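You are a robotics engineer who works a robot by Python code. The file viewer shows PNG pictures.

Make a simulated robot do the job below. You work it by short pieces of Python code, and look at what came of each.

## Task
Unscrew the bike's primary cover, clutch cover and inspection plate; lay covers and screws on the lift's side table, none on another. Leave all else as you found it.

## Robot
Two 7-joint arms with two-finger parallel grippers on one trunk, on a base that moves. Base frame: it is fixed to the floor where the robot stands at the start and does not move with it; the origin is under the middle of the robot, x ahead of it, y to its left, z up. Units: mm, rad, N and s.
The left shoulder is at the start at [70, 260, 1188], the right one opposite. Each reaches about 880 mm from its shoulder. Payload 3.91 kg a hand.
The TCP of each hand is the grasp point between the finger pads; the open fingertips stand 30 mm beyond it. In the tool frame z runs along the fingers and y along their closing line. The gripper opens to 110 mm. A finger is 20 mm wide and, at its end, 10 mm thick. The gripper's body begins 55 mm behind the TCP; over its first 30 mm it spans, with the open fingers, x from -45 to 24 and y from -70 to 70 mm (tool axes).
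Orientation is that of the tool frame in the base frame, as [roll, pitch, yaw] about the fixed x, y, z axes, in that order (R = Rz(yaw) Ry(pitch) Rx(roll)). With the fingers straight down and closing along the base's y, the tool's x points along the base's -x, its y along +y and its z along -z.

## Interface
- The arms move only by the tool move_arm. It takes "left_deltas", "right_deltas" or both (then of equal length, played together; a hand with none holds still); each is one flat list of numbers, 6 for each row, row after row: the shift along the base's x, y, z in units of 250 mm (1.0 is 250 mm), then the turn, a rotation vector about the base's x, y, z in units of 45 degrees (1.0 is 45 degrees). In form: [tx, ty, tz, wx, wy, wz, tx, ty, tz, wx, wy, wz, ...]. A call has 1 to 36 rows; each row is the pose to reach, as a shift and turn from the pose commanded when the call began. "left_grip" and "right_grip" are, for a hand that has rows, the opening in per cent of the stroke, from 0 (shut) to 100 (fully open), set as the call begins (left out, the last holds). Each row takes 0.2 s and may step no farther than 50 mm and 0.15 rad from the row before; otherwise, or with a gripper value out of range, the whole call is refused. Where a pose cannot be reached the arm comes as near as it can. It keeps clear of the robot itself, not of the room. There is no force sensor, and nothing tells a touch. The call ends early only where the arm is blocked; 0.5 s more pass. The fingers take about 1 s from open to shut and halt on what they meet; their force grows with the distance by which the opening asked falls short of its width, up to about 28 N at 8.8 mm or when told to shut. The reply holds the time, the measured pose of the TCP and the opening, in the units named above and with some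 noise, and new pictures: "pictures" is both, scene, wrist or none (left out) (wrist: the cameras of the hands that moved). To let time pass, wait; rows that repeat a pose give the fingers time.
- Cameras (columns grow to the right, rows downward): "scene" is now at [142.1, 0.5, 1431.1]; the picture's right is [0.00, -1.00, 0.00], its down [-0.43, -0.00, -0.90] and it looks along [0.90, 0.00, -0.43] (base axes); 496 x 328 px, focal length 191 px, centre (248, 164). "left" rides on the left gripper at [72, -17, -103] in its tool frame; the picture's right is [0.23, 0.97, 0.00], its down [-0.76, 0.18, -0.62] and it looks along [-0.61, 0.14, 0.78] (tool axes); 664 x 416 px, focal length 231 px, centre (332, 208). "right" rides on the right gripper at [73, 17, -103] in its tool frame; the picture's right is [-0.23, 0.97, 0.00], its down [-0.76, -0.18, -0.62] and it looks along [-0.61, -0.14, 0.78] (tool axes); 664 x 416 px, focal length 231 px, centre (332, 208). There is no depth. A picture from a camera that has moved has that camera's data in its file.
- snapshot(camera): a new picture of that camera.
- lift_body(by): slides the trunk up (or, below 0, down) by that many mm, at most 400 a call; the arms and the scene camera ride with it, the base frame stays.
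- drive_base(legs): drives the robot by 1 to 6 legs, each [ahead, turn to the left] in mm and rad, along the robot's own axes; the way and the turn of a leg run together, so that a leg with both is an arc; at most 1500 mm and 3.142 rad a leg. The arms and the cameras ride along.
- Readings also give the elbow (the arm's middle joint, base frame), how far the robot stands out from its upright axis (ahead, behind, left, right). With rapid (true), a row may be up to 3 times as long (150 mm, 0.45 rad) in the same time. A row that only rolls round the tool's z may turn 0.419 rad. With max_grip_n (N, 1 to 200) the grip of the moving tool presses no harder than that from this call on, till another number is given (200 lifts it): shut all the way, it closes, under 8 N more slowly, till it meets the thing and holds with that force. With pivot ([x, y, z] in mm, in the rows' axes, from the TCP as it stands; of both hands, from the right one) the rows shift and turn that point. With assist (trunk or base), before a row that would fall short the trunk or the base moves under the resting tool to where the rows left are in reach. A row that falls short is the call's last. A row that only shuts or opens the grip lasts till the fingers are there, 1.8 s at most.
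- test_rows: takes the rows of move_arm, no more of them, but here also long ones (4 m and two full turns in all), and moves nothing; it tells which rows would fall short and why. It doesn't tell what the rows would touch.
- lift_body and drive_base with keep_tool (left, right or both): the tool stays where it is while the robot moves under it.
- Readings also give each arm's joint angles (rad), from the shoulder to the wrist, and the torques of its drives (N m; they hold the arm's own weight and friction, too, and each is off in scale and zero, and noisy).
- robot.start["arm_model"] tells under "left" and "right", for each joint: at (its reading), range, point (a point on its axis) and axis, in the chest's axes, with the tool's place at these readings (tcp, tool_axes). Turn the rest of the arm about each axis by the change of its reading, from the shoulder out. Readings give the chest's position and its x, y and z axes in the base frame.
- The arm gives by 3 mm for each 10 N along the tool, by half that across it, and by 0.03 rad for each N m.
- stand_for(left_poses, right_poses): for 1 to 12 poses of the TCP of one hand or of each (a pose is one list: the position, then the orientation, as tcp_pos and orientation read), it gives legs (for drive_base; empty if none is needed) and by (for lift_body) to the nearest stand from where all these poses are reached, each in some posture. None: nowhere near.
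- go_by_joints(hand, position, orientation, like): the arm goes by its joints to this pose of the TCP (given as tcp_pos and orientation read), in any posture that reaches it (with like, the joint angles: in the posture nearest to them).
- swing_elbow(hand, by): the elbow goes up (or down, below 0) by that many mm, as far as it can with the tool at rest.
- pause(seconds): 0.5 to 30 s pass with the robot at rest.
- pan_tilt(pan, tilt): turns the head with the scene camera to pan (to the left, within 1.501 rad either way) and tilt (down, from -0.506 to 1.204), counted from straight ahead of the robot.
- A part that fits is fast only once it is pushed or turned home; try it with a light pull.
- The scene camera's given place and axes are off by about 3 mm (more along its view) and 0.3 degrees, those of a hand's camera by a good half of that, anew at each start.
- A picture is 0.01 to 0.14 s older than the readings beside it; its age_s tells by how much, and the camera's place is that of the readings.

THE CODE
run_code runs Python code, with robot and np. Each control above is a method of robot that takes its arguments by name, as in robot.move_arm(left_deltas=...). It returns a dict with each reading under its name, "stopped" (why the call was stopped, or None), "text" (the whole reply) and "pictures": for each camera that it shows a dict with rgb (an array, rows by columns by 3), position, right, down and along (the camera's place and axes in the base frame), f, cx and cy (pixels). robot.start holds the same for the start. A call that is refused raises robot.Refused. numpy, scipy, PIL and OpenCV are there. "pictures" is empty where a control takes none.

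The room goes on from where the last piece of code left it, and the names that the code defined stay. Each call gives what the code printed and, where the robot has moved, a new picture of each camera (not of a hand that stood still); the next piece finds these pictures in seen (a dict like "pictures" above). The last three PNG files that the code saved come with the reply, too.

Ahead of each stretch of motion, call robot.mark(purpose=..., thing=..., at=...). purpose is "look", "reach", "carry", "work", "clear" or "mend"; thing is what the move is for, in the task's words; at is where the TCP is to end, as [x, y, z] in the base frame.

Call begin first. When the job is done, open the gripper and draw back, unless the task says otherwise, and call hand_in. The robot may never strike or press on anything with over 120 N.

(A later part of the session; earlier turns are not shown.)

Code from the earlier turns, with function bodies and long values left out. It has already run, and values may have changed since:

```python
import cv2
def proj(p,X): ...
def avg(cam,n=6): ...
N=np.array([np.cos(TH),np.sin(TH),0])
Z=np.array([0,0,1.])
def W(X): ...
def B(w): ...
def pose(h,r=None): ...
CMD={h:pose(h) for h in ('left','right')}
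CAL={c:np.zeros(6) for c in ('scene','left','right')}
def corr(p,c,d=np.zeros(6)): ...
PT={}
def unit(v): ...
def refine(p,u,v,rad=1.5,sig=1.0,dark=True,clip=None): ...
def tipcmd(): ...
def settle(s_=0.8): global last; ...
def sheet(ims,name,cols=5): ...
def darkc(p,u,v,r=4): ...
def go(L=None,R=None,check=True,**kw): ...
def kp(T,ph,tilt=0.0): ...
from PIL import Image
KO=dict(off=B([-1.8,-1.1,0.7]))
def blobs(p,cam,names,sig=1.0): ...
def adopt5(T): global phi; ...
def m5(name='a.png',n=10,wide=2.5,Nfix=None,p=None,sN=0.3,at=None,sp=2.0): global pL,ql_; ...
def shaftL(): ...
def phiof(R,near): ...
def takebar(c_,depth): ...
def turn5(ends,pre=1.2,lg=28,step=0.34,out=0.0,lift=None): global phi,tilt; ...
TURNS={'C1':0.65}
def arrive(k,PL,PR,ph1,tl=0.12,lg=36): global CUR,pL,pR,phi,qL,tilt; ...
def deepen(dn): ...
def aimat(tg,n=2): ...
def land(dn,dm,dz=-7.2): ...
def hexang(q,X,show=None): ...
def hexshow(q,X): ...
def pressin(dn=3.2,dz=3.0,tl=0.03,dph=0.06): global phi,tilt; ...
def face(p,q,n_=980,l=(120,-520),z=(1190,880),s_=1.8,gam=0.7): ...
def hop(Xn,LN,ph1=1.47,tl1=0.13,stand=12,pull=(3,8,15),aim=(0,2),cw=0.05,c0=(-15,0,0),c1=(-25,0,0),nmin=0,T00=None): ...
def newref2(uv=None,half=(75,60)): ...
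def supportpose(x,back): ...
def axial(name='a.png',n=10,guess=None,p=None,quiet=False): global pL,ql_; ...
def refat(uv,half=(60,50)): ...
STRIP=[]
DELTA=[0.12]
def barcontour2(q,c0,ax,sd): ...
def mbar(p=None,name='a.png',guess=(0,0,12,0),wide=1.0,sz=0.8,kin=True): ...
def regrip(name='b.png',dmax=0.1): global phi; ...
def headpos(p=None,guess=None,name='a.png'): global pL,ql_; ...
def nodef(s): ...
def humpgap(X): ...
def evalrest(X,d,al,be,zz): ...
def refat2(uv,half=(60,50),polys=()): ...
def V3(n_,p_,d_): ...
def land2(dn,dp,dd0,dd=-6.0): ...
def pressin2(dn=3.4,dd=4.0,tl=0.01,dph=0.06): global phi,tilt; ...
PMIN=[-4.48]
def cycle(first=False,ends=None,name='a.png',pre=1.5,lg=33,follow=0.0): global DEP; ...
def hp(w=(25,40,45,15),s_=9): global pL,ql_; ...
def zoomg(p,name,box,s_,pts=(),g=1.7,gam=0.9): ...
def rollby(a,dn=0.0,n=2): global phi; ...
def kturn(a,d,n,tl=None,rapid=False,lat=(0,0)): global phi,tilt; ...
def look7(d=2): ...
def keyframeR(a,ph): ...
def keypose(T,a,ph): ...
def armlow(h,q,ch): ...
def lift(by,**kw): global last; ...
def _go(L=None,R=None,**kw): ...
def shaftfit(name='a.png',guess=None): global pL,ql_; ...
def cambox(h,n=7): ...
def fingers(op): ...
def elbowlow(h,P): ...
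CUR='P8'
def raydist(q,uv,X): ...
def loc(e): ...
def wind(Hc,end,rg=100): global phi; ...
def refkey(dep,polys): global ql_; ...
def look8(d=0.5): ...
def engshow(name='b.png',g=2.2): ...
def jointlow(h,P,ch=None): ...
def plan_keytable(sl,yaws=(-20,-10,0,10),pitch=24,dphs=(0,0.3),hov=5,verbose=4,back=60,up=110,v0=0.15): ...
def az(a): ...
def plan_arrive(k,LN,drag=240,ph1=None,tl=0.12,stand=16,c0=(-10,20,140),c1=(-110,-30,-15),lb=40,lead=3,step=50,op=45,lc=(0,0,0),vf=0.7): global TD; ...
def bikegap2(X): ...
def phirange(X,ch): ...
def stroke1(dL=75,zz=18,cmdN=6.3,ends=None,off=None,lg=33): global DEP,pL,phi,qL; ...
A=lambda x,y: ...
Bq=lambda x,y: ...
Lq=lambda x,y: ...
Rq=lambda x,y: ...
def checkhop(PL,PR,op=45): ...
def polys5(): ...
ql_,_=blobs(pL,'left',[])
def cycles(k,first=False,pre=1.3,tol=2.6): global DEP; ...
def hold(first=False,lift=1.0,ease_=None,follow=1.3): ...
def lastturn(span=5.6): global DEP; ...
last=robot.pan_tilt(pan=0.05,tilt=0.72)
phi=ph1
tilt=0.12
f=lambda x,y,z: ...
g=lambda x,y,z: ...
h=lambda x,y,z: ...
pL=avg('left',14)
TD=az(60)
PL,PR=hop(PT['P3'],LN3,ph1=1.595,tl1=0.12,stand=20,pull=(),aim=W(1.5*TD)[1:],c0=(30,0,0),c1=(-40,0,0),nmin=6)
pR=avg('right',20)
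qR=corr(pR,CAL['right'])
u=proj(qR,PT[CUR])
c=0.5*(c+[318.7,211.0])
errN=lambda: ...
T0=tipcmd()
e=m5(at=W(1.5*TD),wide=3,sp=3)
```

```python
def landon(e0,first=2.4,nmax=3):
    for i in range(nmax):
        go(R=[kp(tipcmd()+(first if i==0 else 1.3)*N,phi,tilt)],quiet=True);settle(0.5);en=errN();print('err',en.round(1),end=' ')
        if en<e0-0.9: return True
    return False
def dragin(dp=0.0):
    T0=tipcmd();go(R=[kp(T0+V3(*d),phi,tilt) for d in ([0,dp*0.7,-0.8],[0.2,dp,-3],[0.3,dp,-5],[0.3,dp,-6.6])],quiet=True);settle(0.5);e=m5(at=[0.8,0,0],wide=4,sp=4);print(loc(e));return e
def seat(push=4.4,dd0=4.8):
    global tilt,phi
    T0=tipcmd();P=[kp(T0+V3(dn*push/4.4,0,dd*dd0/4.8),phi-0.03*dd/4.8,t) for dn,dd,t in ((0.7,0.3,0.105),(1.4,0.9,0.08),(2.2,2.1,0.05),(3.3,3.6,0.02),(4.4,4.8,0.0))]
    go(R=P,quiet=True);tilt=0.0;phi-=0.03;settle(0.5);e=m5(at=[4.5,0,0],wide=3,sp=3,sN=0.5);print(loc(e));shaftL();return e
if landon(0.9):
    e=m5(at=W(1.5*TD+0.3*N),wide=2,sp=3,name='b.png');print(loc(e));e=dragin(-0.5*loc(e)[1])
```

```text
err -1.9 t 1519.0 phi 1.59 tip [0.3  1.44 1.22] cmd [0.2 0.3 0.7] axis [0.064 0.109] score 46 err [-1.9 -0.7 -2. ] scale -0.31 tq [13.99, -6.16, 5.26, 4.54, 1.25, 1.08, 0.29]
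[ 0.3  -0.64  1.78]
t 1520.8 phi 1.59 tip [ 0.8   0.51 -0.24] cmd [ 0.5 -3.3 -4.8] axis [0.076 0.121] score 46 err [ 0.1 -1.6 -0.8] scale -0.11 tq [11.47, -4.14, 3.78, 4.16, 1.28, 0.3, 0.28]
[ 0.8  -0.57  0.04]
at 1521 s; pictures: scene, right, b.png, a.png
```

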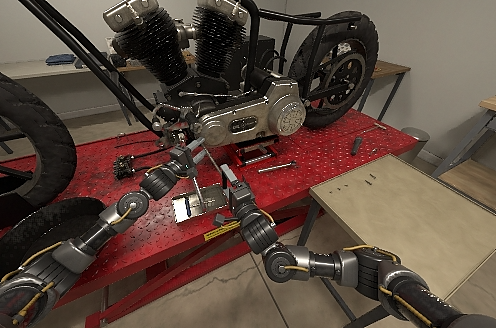

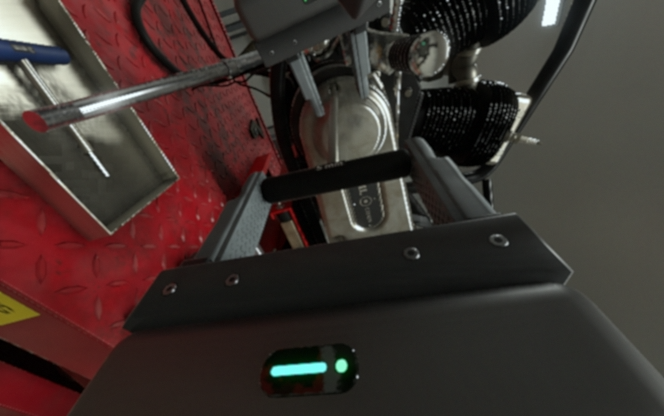

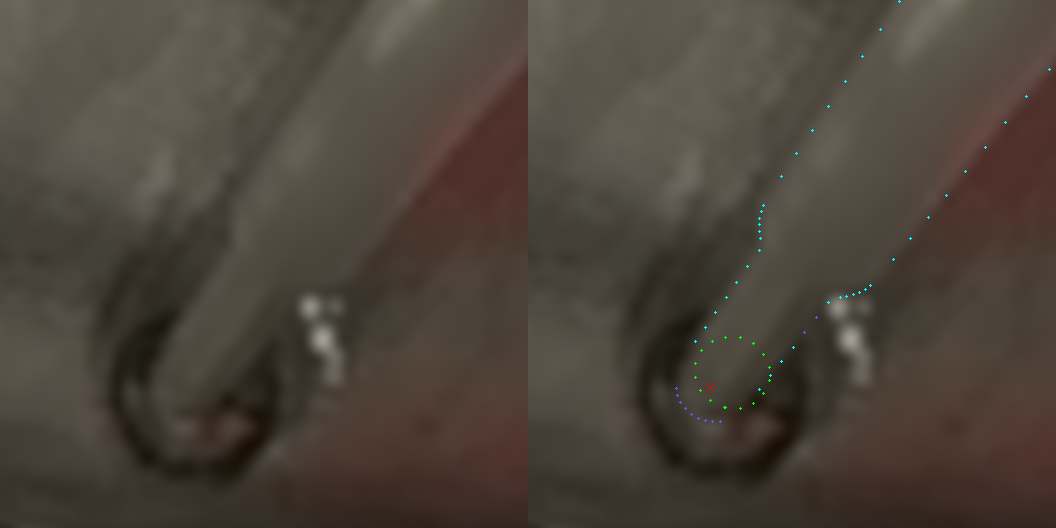

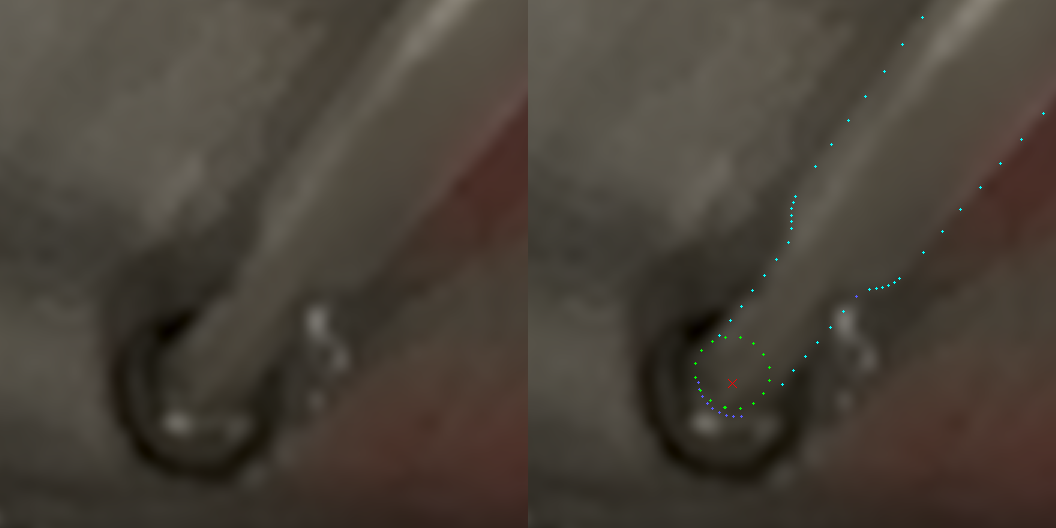

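```python
e=seat(4.8)
```

```text
t 1522.8 phi 1.56 tip [4.5 0.8 0.2] cmd [ 5.3 -0.9 -0.7] axis [0.005 0.016] score 33 err [-2.1 -1.6 -3.1] scale -0.38 tq [13.52, -7.06, 4.86, 4.02, 0.43, 1.2, 0.3]
[ 4.5  -0.59  0.57]
shaft in left tool [ 0.   0.9 18. ] [-0.849 -0.014  0.529] tip is 68 ahead
at 1523 s; pictures: scene, right, a.png
```

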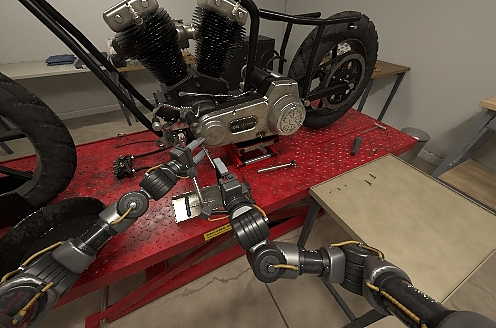

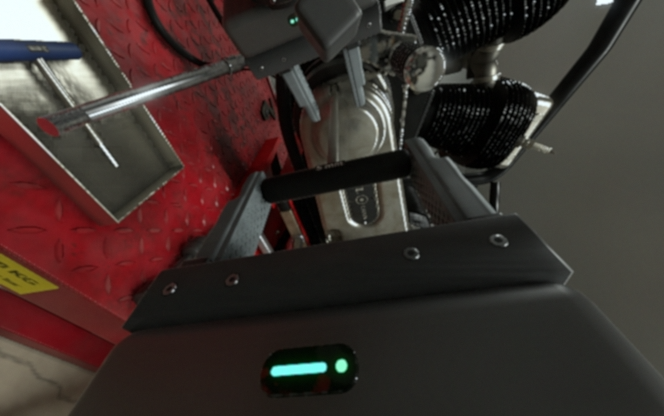

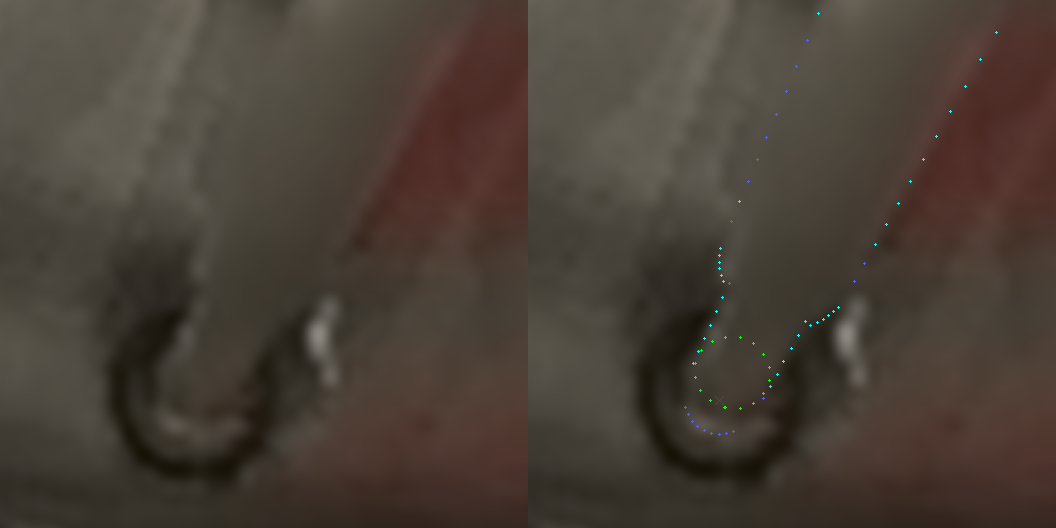

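```python
adopt5(tipcmd()+B([1.3,0.7,0.4]));DEP=4.5;PMIN[0]=-3.1
stroke1(dL=68,cmdN=6.5,ends=(-3.1,-3.0,-2.9,-2.8))
```

```text
tip in tool [  0.9  -1.2 253.7]
left moves [-0.4 -0.1 -0.9] gap 23.0
-3.1 {'n': 16, 'err': np.float64(0.0), 'marg': np.float64(0.0), 'travel': np.float64(4.5), 'maxstep': np.float64(0.34), 'q': array([ 1.2 , -0.01, -2.09,  1.82,  1.47, -1.04, -2.64])} [40, 31, 21, 13, 10, 10, 13, 27, 40, 49, 36, 24, 15, 11, 10, 10] [921. 944.]
t=1527.6 stopped=None
 left W=[910.9  68.8 999.5] err=[ 0.7  2.7 -2.6] rot=[ 0.001 -0.002  0.002] grip=36.8 q=[ 0.54  0.63 -0.64  1.76 -0.02 -0.23  2.42]
 right W=[ 734.7   52.4 1001.8] err=[-2.2  0.  -1.8] rot=[ 0.002 -0.005  0.011] grip=89.4 q=[ 1.05  0.05 -1.89  1.85  1.29 -0.93 -2.72]
 bar [-0.4 -2.3 21. ] turn 0.000 score 36;[318.334 213.162]
at 1528 s; pictures: scene, right, left, b.png, c.png, a.png
```

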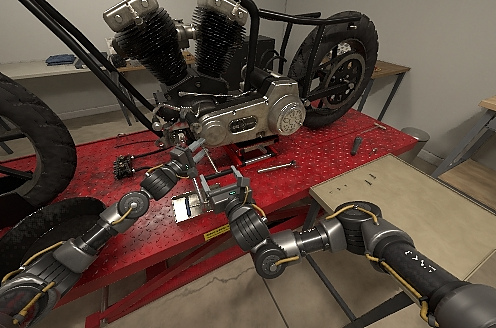

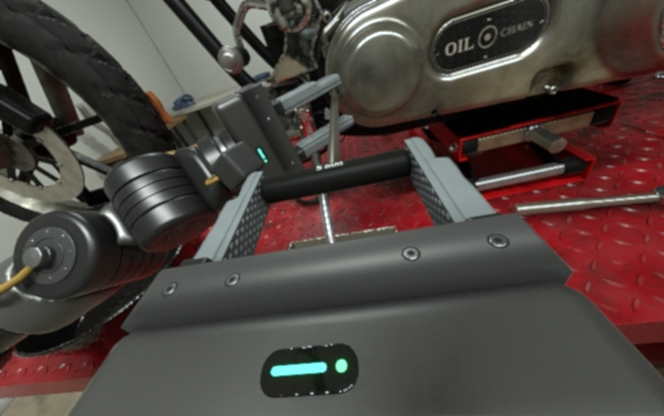

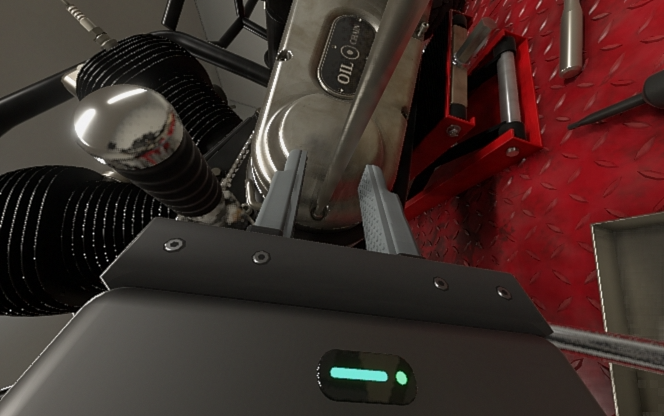

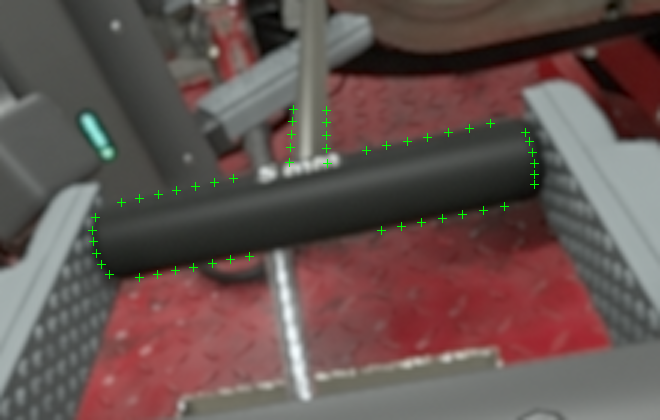

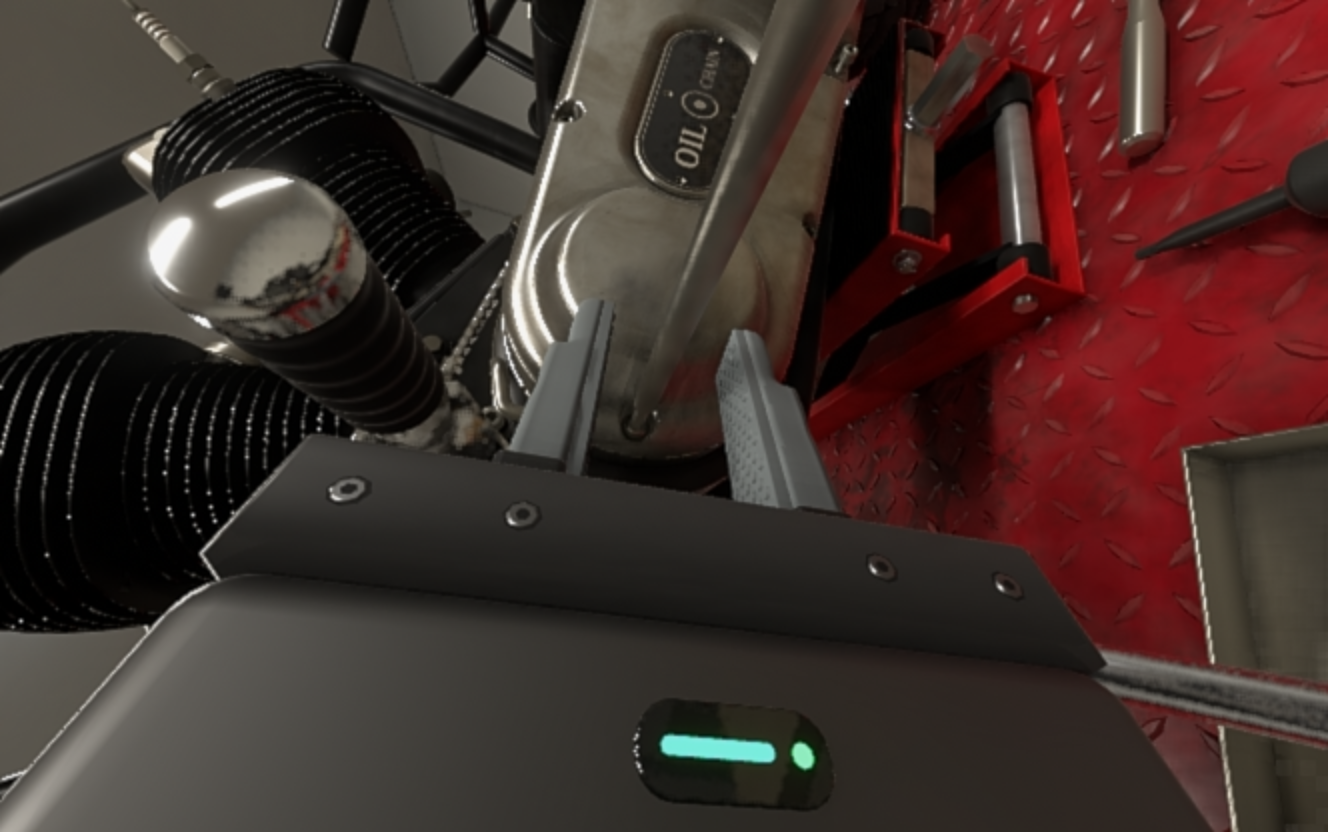

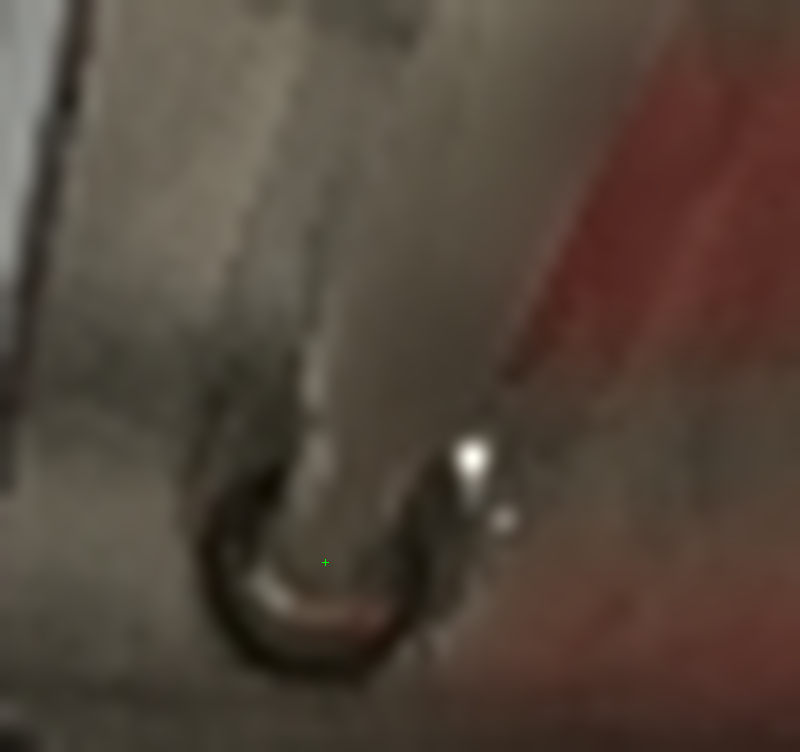

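```python
refat2((318.3,212.0),polys=[[(250,120),(275,40),(300,30),(335,15),(335,90),(300,110),(288,145),(262,165)],[(300,221),(310,222),(340,222),(354,219),(354,238),(300,236)]])
DEP=axial(guess=3.5,p=pL);D0=3.6;T00=TURNS[CUR];DELTA[0]=0.0
DEP=3.6;cycles(3,True,pre=1.5,tol=3.0)
```

```text
ref shift [-0.  -1.2]
mask 5200
t 1527.6 turns 0.74 tip [ 4.82 -0.07  1.19] score 38 cmdN 5.5 errR [-2.2  0.  -1.8] grips 36.8 89.4
shaft in left tool [ 0.  -0.5 16.8] [-0.848  0.007  0.531] tip is 69 ahead
 bar [-1.9 -2.  17.4] turn 0.004 score 35; sag [ 0.8 -2.4] bar [-0.  -2.  18.1] turn 0.076 score 35;grip 90.1 tip in tool [  2.4   0.8 252.6] [  4.4   1.6 252.1]
t 1540.0 turns 1.73 tip [ 1.81  0.52 -2.44] score 37 cmdN 4.5 errR [-1.1 -1.6 -2.6] grips 36.5 90.0
phi -3.09 [ 1.08  0.06 -1.9   1.86  1.26 -0.95 -2.7 ]
expected 2.4
 bar [-0.8 -2.4 16.2] turn 0.082 score 34; sag [ 1.1 -0.7] bar [-0.9 -0.6 18.9] turn 0.112 score 34;grip 89.5 tip in tool [  0.7   1.1 252.6] [  3.    2.3 252.4]
t 1552.5 turns 2.72 tip [-0.29  0.24 -1.8 ] score 34 cmdN 3.0 errR [-3.  -1.7 -1.2] grips 36.4 89.5
phi -3.02 [ 1.04  0.07 -1.86  1.87  1.25 -0.93 -2.68]
expected 1.1
 bar [ 1.2 -1.8 16.4] turn 0.121 score 32; sag [0.2 2.2] bar [-1.7 -1.7 17.8] turn 0.005 score 33;grip 89.2 tip in tool [  2.1  -0.8 252.6] [ -0.1   3.7 253.7]
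t 1562.8 turns 3.25 tip [ 1.2   0.01 -1.52] score 36 cmdN 1.5 errR [-2.1 -1.  -1.3] grips 36.7 89.2
phi -3.10 [ 1.05  0.07 -1.86  1.88  1.25 -0.93 -2.77]
expected 0.5
at 1563 s; pictures: scene, right, left, b.png, a.png
```

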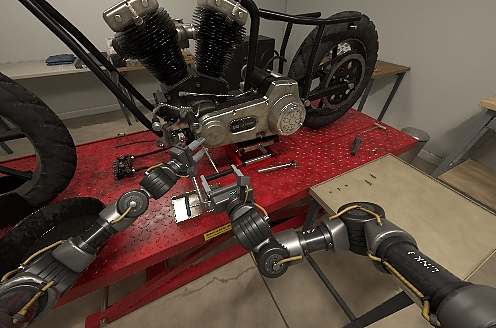

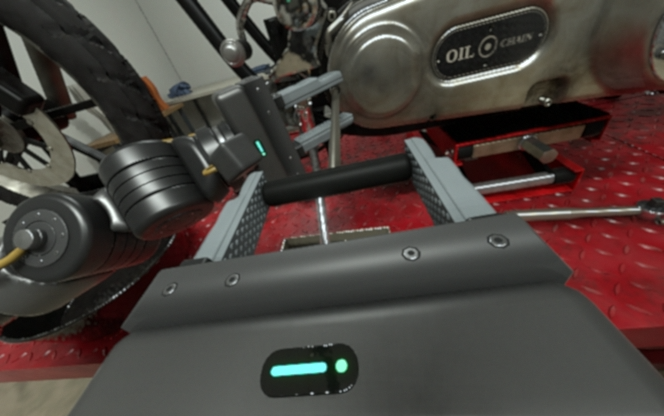

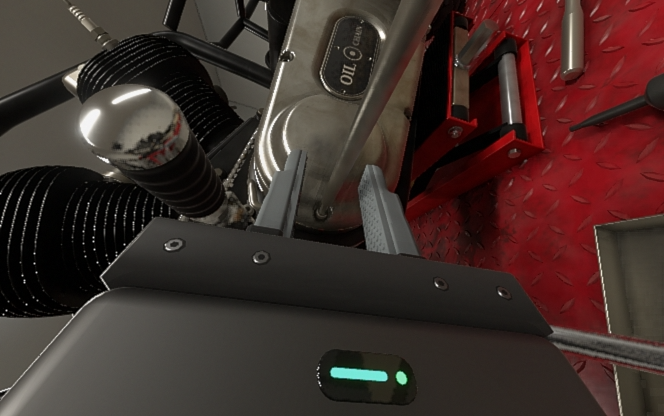

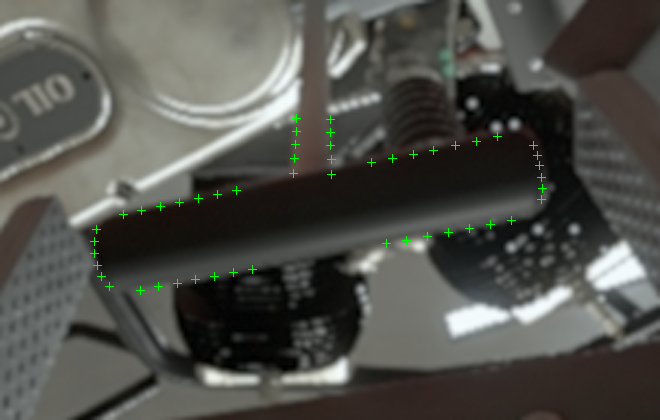

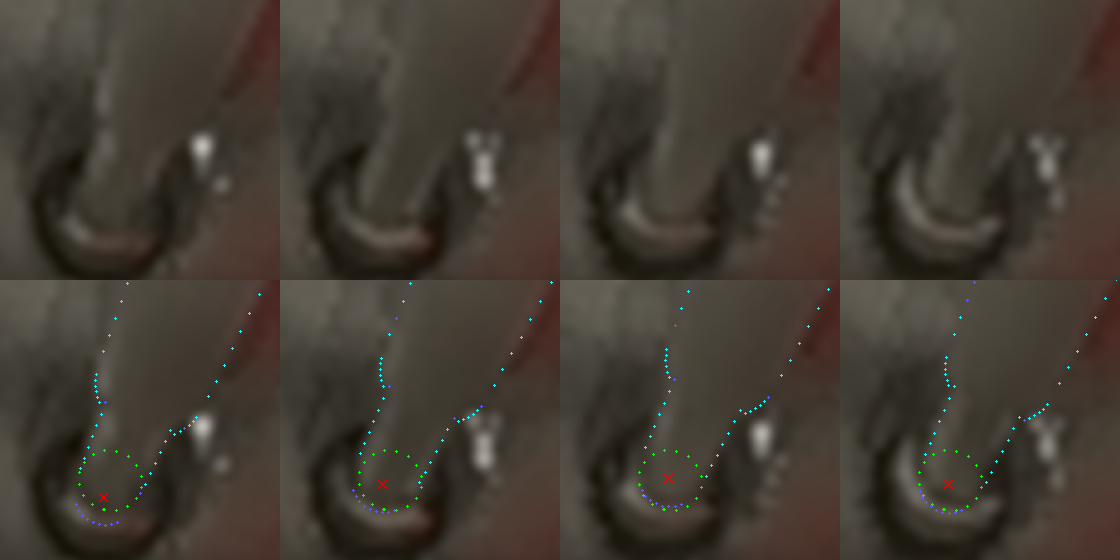

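```python
PMIN[0]=-3.26
def cycle(first=False,ends=None,name='a.png',pre=1.5,lg=33,follow=0.0):
    global DEP
    hold(first,follow=follow);regrip();e0=max(phi+DELTA[0]-2*np.pi-0.10,PMIN[0])
    turn5(ends or [e0,e0+0.05,e0+0.1,e0+0.15,phi-np.pi],pre=pre,lg=lg,out=0.6);settle(0.5);DEP=axial(name,guess=DEP-1.3);print('phi %.2f'%phi,np.round(last['right_joint angles'],2))
cycles(3,pre=1.5,tol=3.0)
```

```text
bar [-4.1 -2.8 18.7] turn -0.003 score 37;TEXT: ["right hand out of reach, approached as far as the arm can: row 18 (row 18: the arm would meet the robot's body; short by 1.0 mm and 0.052 rad)"]
t=1568.5 stopped=None
 left W=[ 912.2   68.5 1001.9] err=[ 2.   2.4 -1.9] rot=[ 0.003  0.001 -0.002] grip=7.8 q=[ 0.56  0.64 -0.66  1.77 -0.01 -0.23  2.44]
 right W=[733.6  52.5 999.5] err=[0. 0. 0.] rot=[0. 0. 0.] grip=109.8 q=[ 0.32 -0.12 -0.94  1.92  0.52 -0.65  2.96]
Traceback (most recent call last):
  File "code433", line 32, in regrip
    wind(Hc,end);d_=(pb-end+np.pi/2)%np.pi-np.pi/2;print(' sag',W(SAG[0])[1:].round(1),end='')
    ~~~~^^^^^^^^
  File "code538", line 9, in wind
    go(R=P,rg=rg,rapid=True,quiet=True);phi=end
    ~~^^^^^^^^^^^^^^^^^^^^^^^^^^^^^^^^^
  File "code134", line 12, in go
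    return _go(L=L,R=R,**kw)
  File "code521", line 7, in _go
    show(r);raise RuntimeError('fell short')
            ^^^^^^^^^^^^^^^^^^^^^^^^^^^^^^^^
RuntimeError: fell short
at 1569 s; pictures: scene, right, left
```

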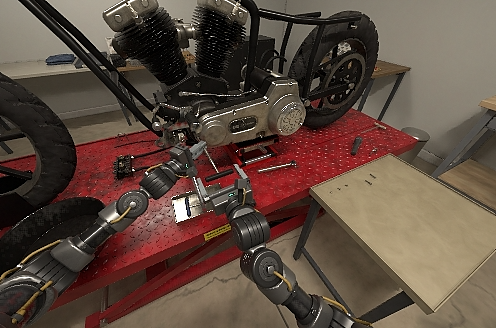

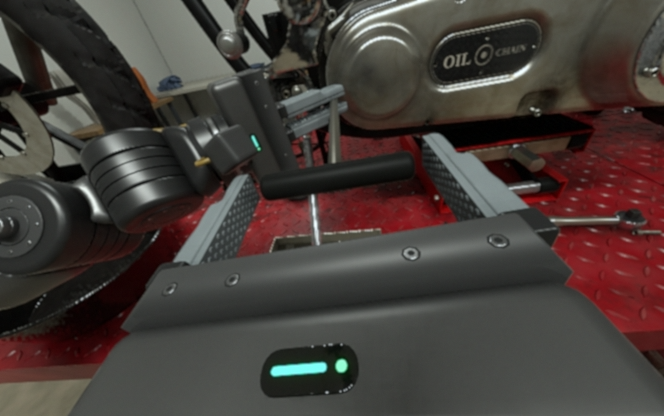

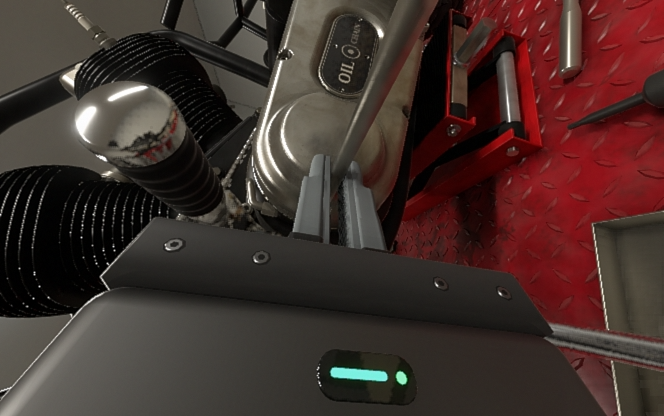

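```python
p,R=CMD['right'];phi=phiof(R,3.1);print(phi)
c_,t_=mbar(None,'b.png',guess=(0,-1,17,2),wide=0.8)
assert abs(c_[0])<3.5 and abs(t_)<0.15
DELTA[0]=t_;takebar(c_,DEP);assert 88<last['right_gripper_width']<91.5
turn5([-3.24,-3.2,-3.15],pre=1.5,lg=33,out=0.6);settle(0.5);DEP=axial(None,guess=DEP-1.3);DEP=D0-1.25*(TURNS[CUR]-T00);print(phi,np.round(last['right_joint angles'],2))
cycles(2,pre=1.5,tol=3.0)
```

```text
3.0768164278052765
 bar [ 1.4 -0.7 18.6] turn 0.048 score 35;grip 89.3 tip in tool [  4.3   2.8 252.3] [  4.4   1.5 252.2]
t 1575.3 turns 4.26 tip [ 0.12 -0.18  1.51] score 32 cmdN 1.7 errR [-1.7 -1.6  0.3] grips 36.6 89.2
-3.24 [ 1.04  0.06 -1.85  1.87  1.27 -0.94 -2.89]
 bar [-2.8 -1.1 17.4] turn 0.042 score 35; sag [-0.6 -4.1] bar [ 1.7 -1.  18.9] turn -0.001 score 36;grip 89.2 tip in tool [  4.1  -0.4 252.6] [  5.4  -0.2 253.6]
t 1588.5 turns 5.27 tip [-0.74 -0.05 -0.2 ] score 34 cmdN 0.1 errR [-3.5  0.  -0.1] grips 36.4 89.2
phi -3.26 [ 0.99  0.05 -1.82  1.87  1.29 -0.93 -2.98]
expected -2.1
 bar [-0.4 -3.4 20.3] turn -0.004 score 33; sag [ 1.8 -2.4] bar [ 0.5 -0.7 19.8] turn 0.002 score 34;grip 89.2 tip in tool [  2.1   2.1 252.6] [  1.2   0.7 253.7]
t 1602.9 turns 6.27 tip [ 0.86 -0.03  0.65] score 29 cmdN -0.6 errR [-2.9  0.6  0.8] grips 36.7 89.2
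phi -3.26 [ 1.03  0.05 -1.86  1.88  1.31 -0.94 -2.96]
expected -3.3
Traceback (most recent call last):
  File "code612", line 6, in <module>
    cycles(2,pre=1.5,tol=3.0)
    ~~~~~~^^^^^^^^^^^^^^^^^^^
  File "code586", line 5, in cycles
    assert 88<last['right_gripper_width']<91 and abs(DEP-ex)<tol,(DEP,ex)
           ^^^^^^^^^^^^^^^^^^^^^^^^^^^^^^^^^^^^^^^^^^^^^^^^^^^^^
AssertionError: (np.float64(0.855852689723623), np.float64(-3.304253161169751))
at 1603 s; pictures: scene, right, left, b.png, a.png
```

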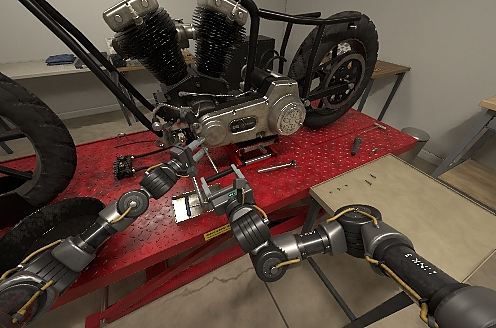

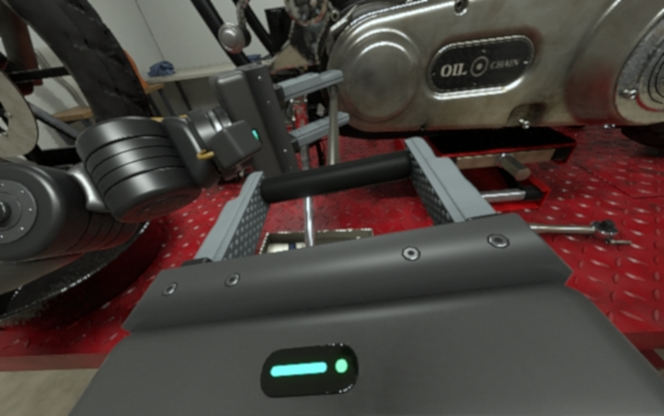

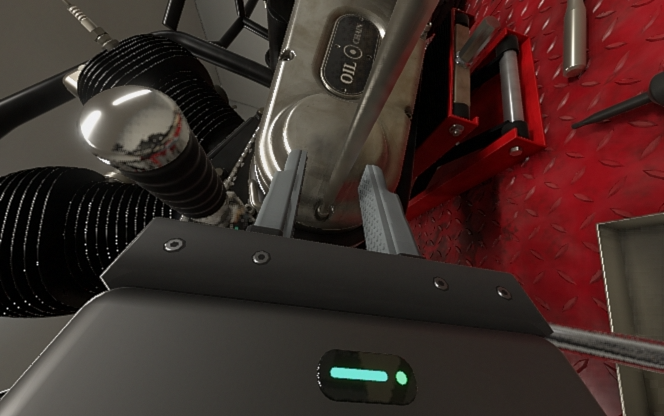

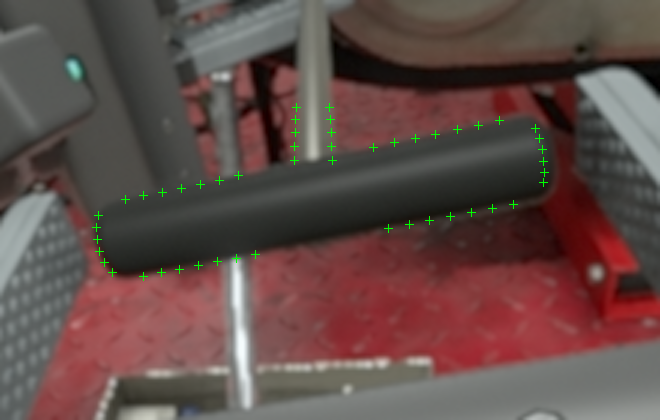

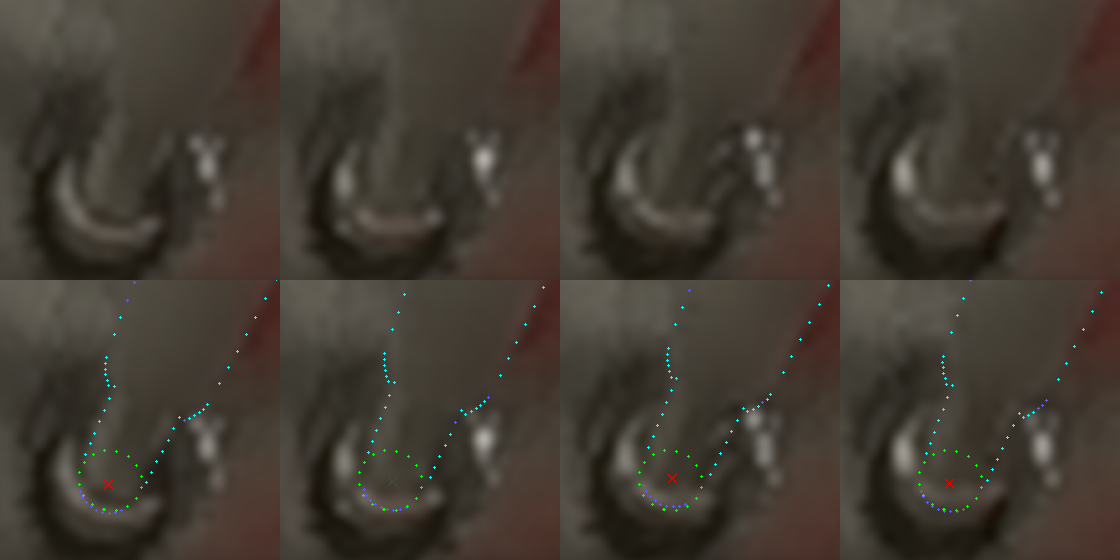

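```python
def cyclesx(k,pre=1.4,first=False):
    global DEP
    for i in range(k):
        DEP=D0-1.25*(TURNS[CUR]-T00);cycle(first and i==0,pre=pre);ex=D0-1.25*(TURNS[CUR]-T00);a=(tipcmd()-PT[CUR])@N+errN();print('expected %.1f arm %.1f'%(ex,a))
        assert 88<last['right_gripper_width']<91 and abs(a-ex)<2.6;DEP=ex
cyclesx(1);lastturn(4.9);DEP=D0-1.25*(TURNS[CUR]-T00);print(phi,TURNS[CUR])
```

```text
bar [ 0.6 -2.5 19.2] turn 0.006 score 36; sag [ 1.2 -0.1] bar [ 1.2 -2.  19.2] turn -0.012 score 35;grip 89.1 tip in tool [ -0.1   1.2 252.6] [  0.    0.8 252.9]
weak match 0.22345813581811455
t 1616.2 turns 7.26 tip [-3.22  1.15 -3.75] score 11 cmdN -2.5 errR [-2.3  0.5 -0.9] grips 36.8 89.1
phi -3.21 [ 1.    0.06 -1.83  1.88  1.3  -0.91 -2.92]
expected -4.5 arm -4.8
 bar [ 1.3 -3.8 19.2] turn -0.000 score 33; sag [ 2.5 -0.1] bar [ 2.4 -1.2 18.9] turn -0.002 score 36;grip 89.3 tip in tool [ -0.1   2.5 252.6] [  1.5   2.1 252.5]
 bar [ 3.3 -2.  17.6] turn -0.000 score 30;0.27
phi -2.08 tip [-4.9 -0.   0. ] tq7 0.27 grip 89.3 err [-1.  -0.4 -0.5] [0.    0.007 0.002]
t 1630.7 turns 8.08 tip [-7.82  1.23 -2.36] score 32 cmdN -4.9 errR [-1.  -0.4 -0.5] grips 36.5 89.3
-2.076954881442137 8.078510963506355
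at 1631 s; pictures: scene, right, b.png, a.png
```

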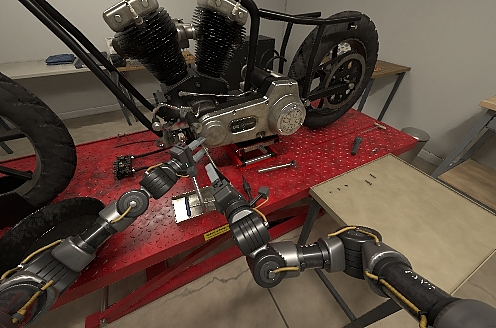

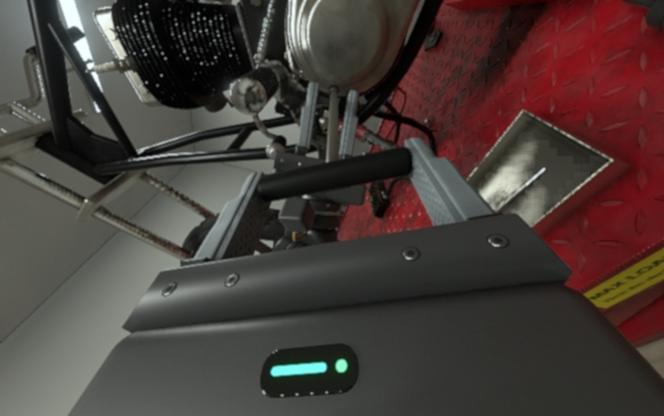

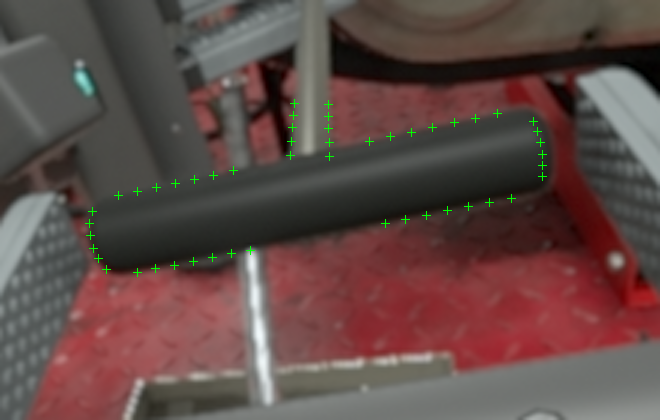

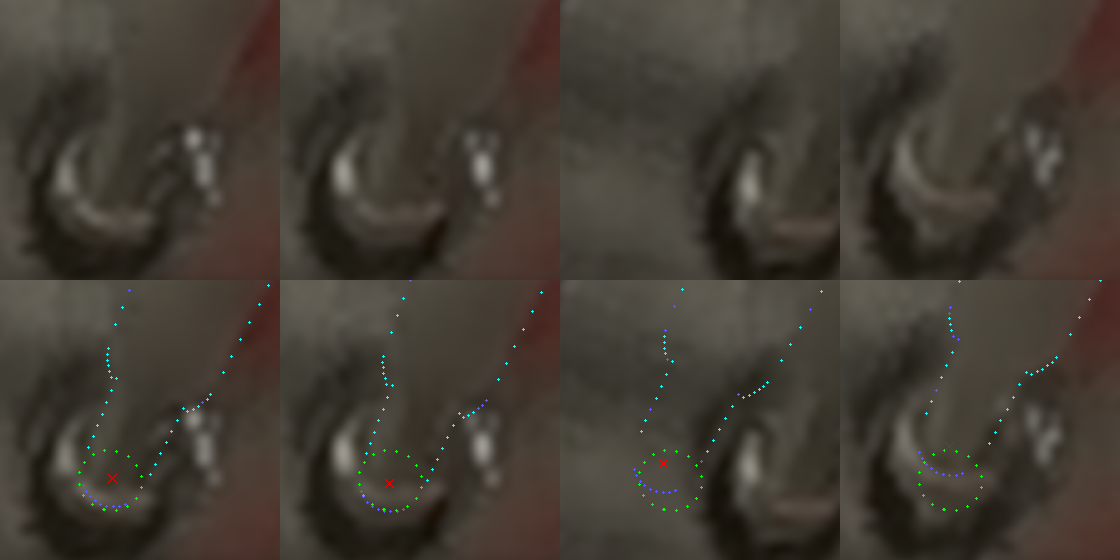

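```python
def look9(g=2.6):
    global pL,ql_
    pL=avg('left',24);ql_,_=blobs(pL,'left',[]);u=proj(ql_,PT[CUR]);q=dict(ql_);M_=np.array([[14,0,14*(15-u[0])],[0,14,14*(24-u[1])]],np.float32)
    a=cv2.warpAffine((255*np.clip(np.asarray(pL['rgb'],np.float32)/255*g,0,1)).astype(np.uint8),M_+np.array([[0,0,6.5],[0,0,6.5]],np.float32),(14*32,14*34),flags=cv2.INTER_LANCZOS4)
    for d in (0,-5,-10,-15,-20,-25):
        v=(proj(ql_,PT[CUR]+d*N+5*unit((ql_['position']-PT[CUR])*[1,1,1]-N*((ql_['position']-PT[CUR])@N)))-u+[15,24])*14;cv2.drawMarker(a,(int(v[0]),int(v[1])),(0,255,0),cv2.MARKER_CROSS,7,1)
    STRIP.append(a);sheet(STRIP[-3:],'a.png',3);print('tip cmd',W(tipcmd()-PT[CUR]).round(1),'err',W(pose('right')[0]-CMD['right'][0]).round(1))
robot.mark(purpose='work',thing='primary cover screw: draw its head out for the fingers',at=[float(x) for x in CMD['right'][0]-8*N])
STRIP.clear();look9();TD=Z.copy()
kturn(-1.1,-3.0,8,tl=0.015,lat=(0,-2.0));look9()
```

```text
tip cmd [-4.9 -0.   0. ] err [-1.  -0.4 -0.5]
phi -3.18 tip [-7.9 -0.  -2. ] tq7 0.28 grip 89.3 err [-0.7  0.5 -0.6] [ 0.    -0.    -0.001]
tip cmd [-7.9 -0.  -2. ] err [-0.7  0.5 -0.6]
at 1633 s; pictures: scene, right, a.png
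```

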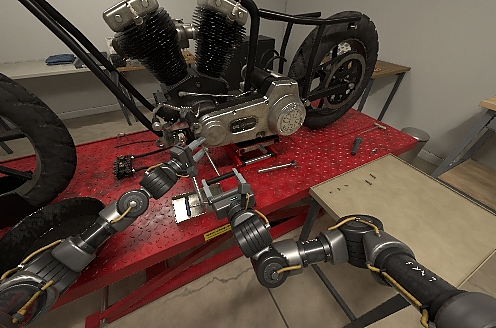

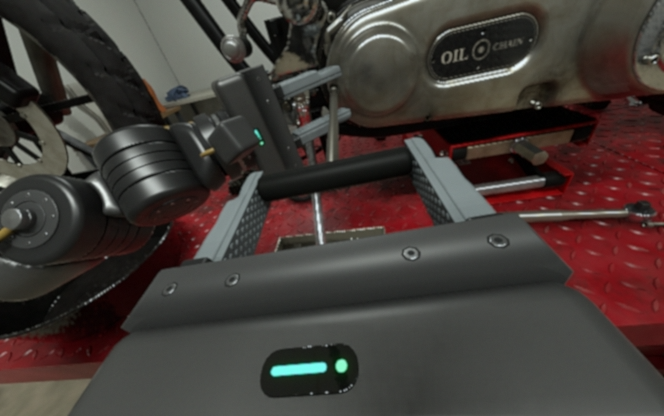

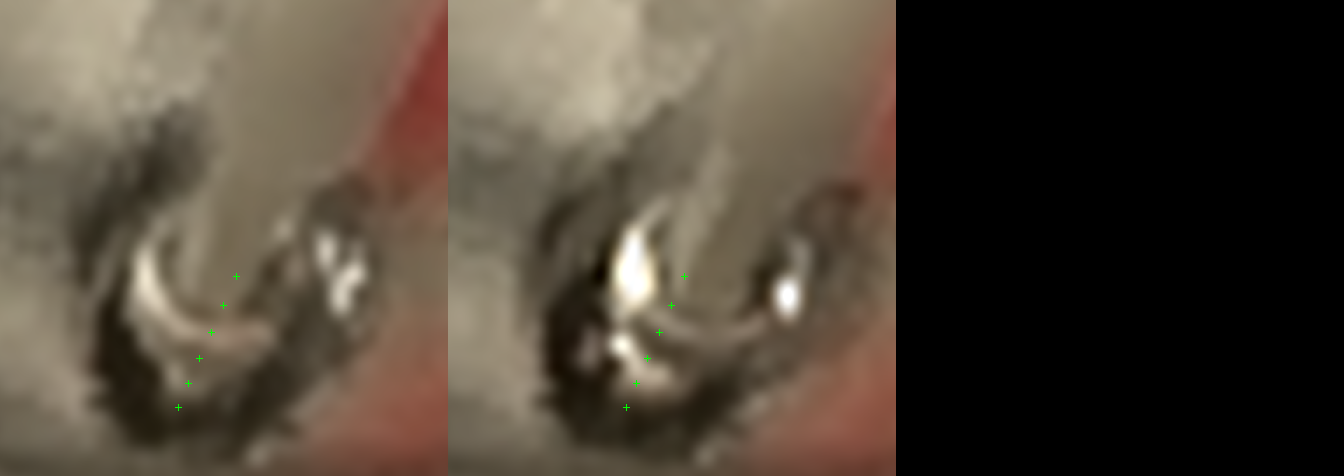

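```python
kturn(1.3,-3.5,5,tl=0.03,rapid=True,lat=(0,0.6));look9()
```

```text
phi -1.88 tip [-11.4  -0.   -1.4] tq7 0.23 grip 89.3 err [-1.3  0.7  1.7] [-0.     0.003  0.001]
tip cmd [-11.4  -0.   -1.4] err [-1.3  0.7  1.7]
at 1635 s; pictures: scene, right, a.png
```

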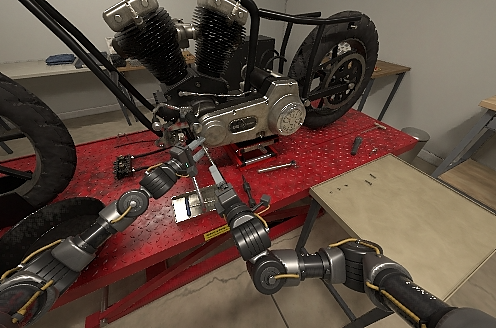

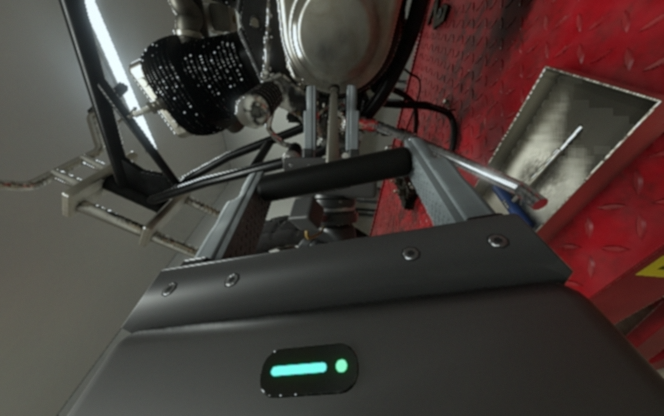

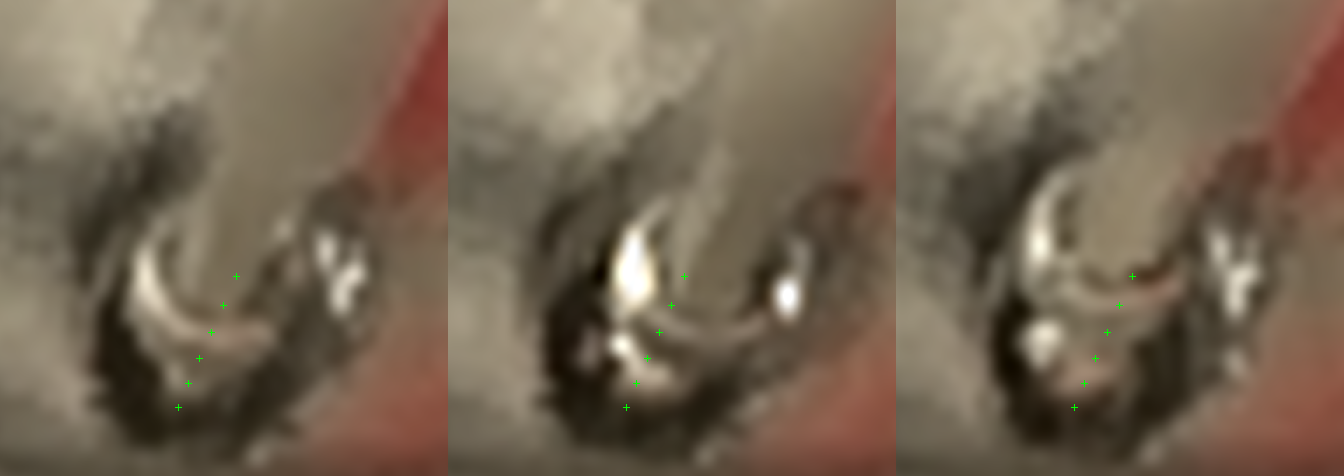

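```python
robot.mark(purpose='clear',thing='primary cover screw, left loose in its hole',at=[float(x) for x in CMD['right'][0]-12*N])
T0=tipcmd();go(R=[kp(T0+B(d),phi,t) for d,t in (([0.3,0,-2.0],0.05),([0,0,-3.4],0.06),([-1.5,0,-3.6],0.06),([-3,0,-3.6],0.06))],quiet=True);tilt=0.06;settle(0.5);look9()
```

```text
tip cmd [-14.4  -0.   -5. ] err [-0.8 -0.5 -0.6]
at 1637 s; pictures: scene, right, a.png
```

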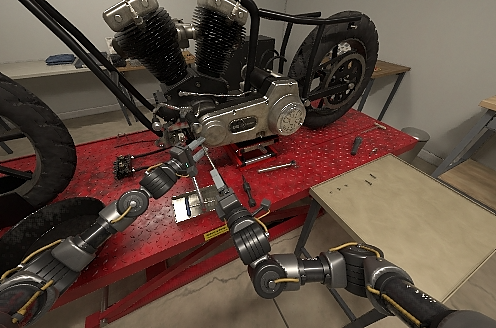

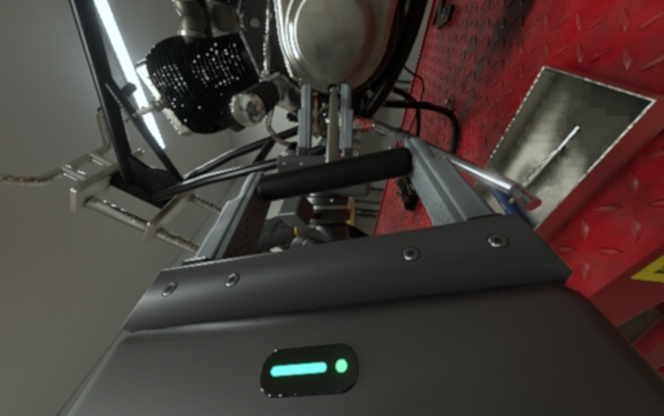

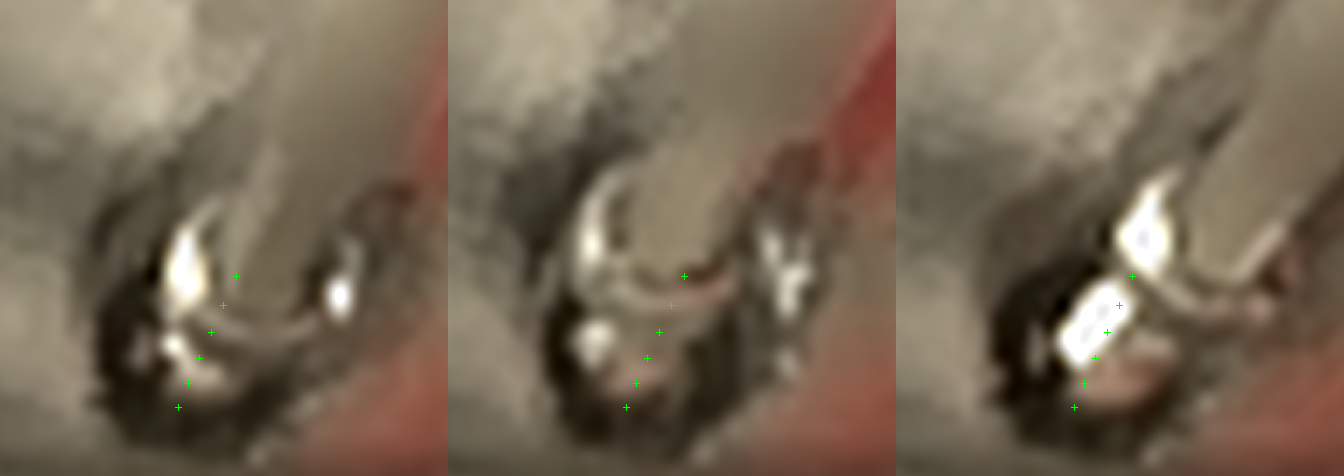

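```python
X=PT[CUR];go(R=[kp(X+B(d),phi,t) for d,t in (([-13,0,-3.0],0.05),([-11,0,-3.0],0.05),([-10.8,0,-6],0.08),([-10.8,0,-8],0.09))],quiet=True);tilt=0.09;settle(0.5);look9()
kturn(0,-3.0,2);look9()
```

```text
tip cmd [-10.8   0.   -8. ] err [ 0.1 -0.2  1.1]
phi -1.88 tip [-13.8  -0.   -8. ] tq7 0.25 grip 89.3 err [-0.9  0.5 -0.2] [ 0.002 -0.001  0.002]
tip cmd [-13.8  -0.   -8. ] err [-0.9  0.5 -0.2]
at 1640 s; pictures: scene, right, a.png
```

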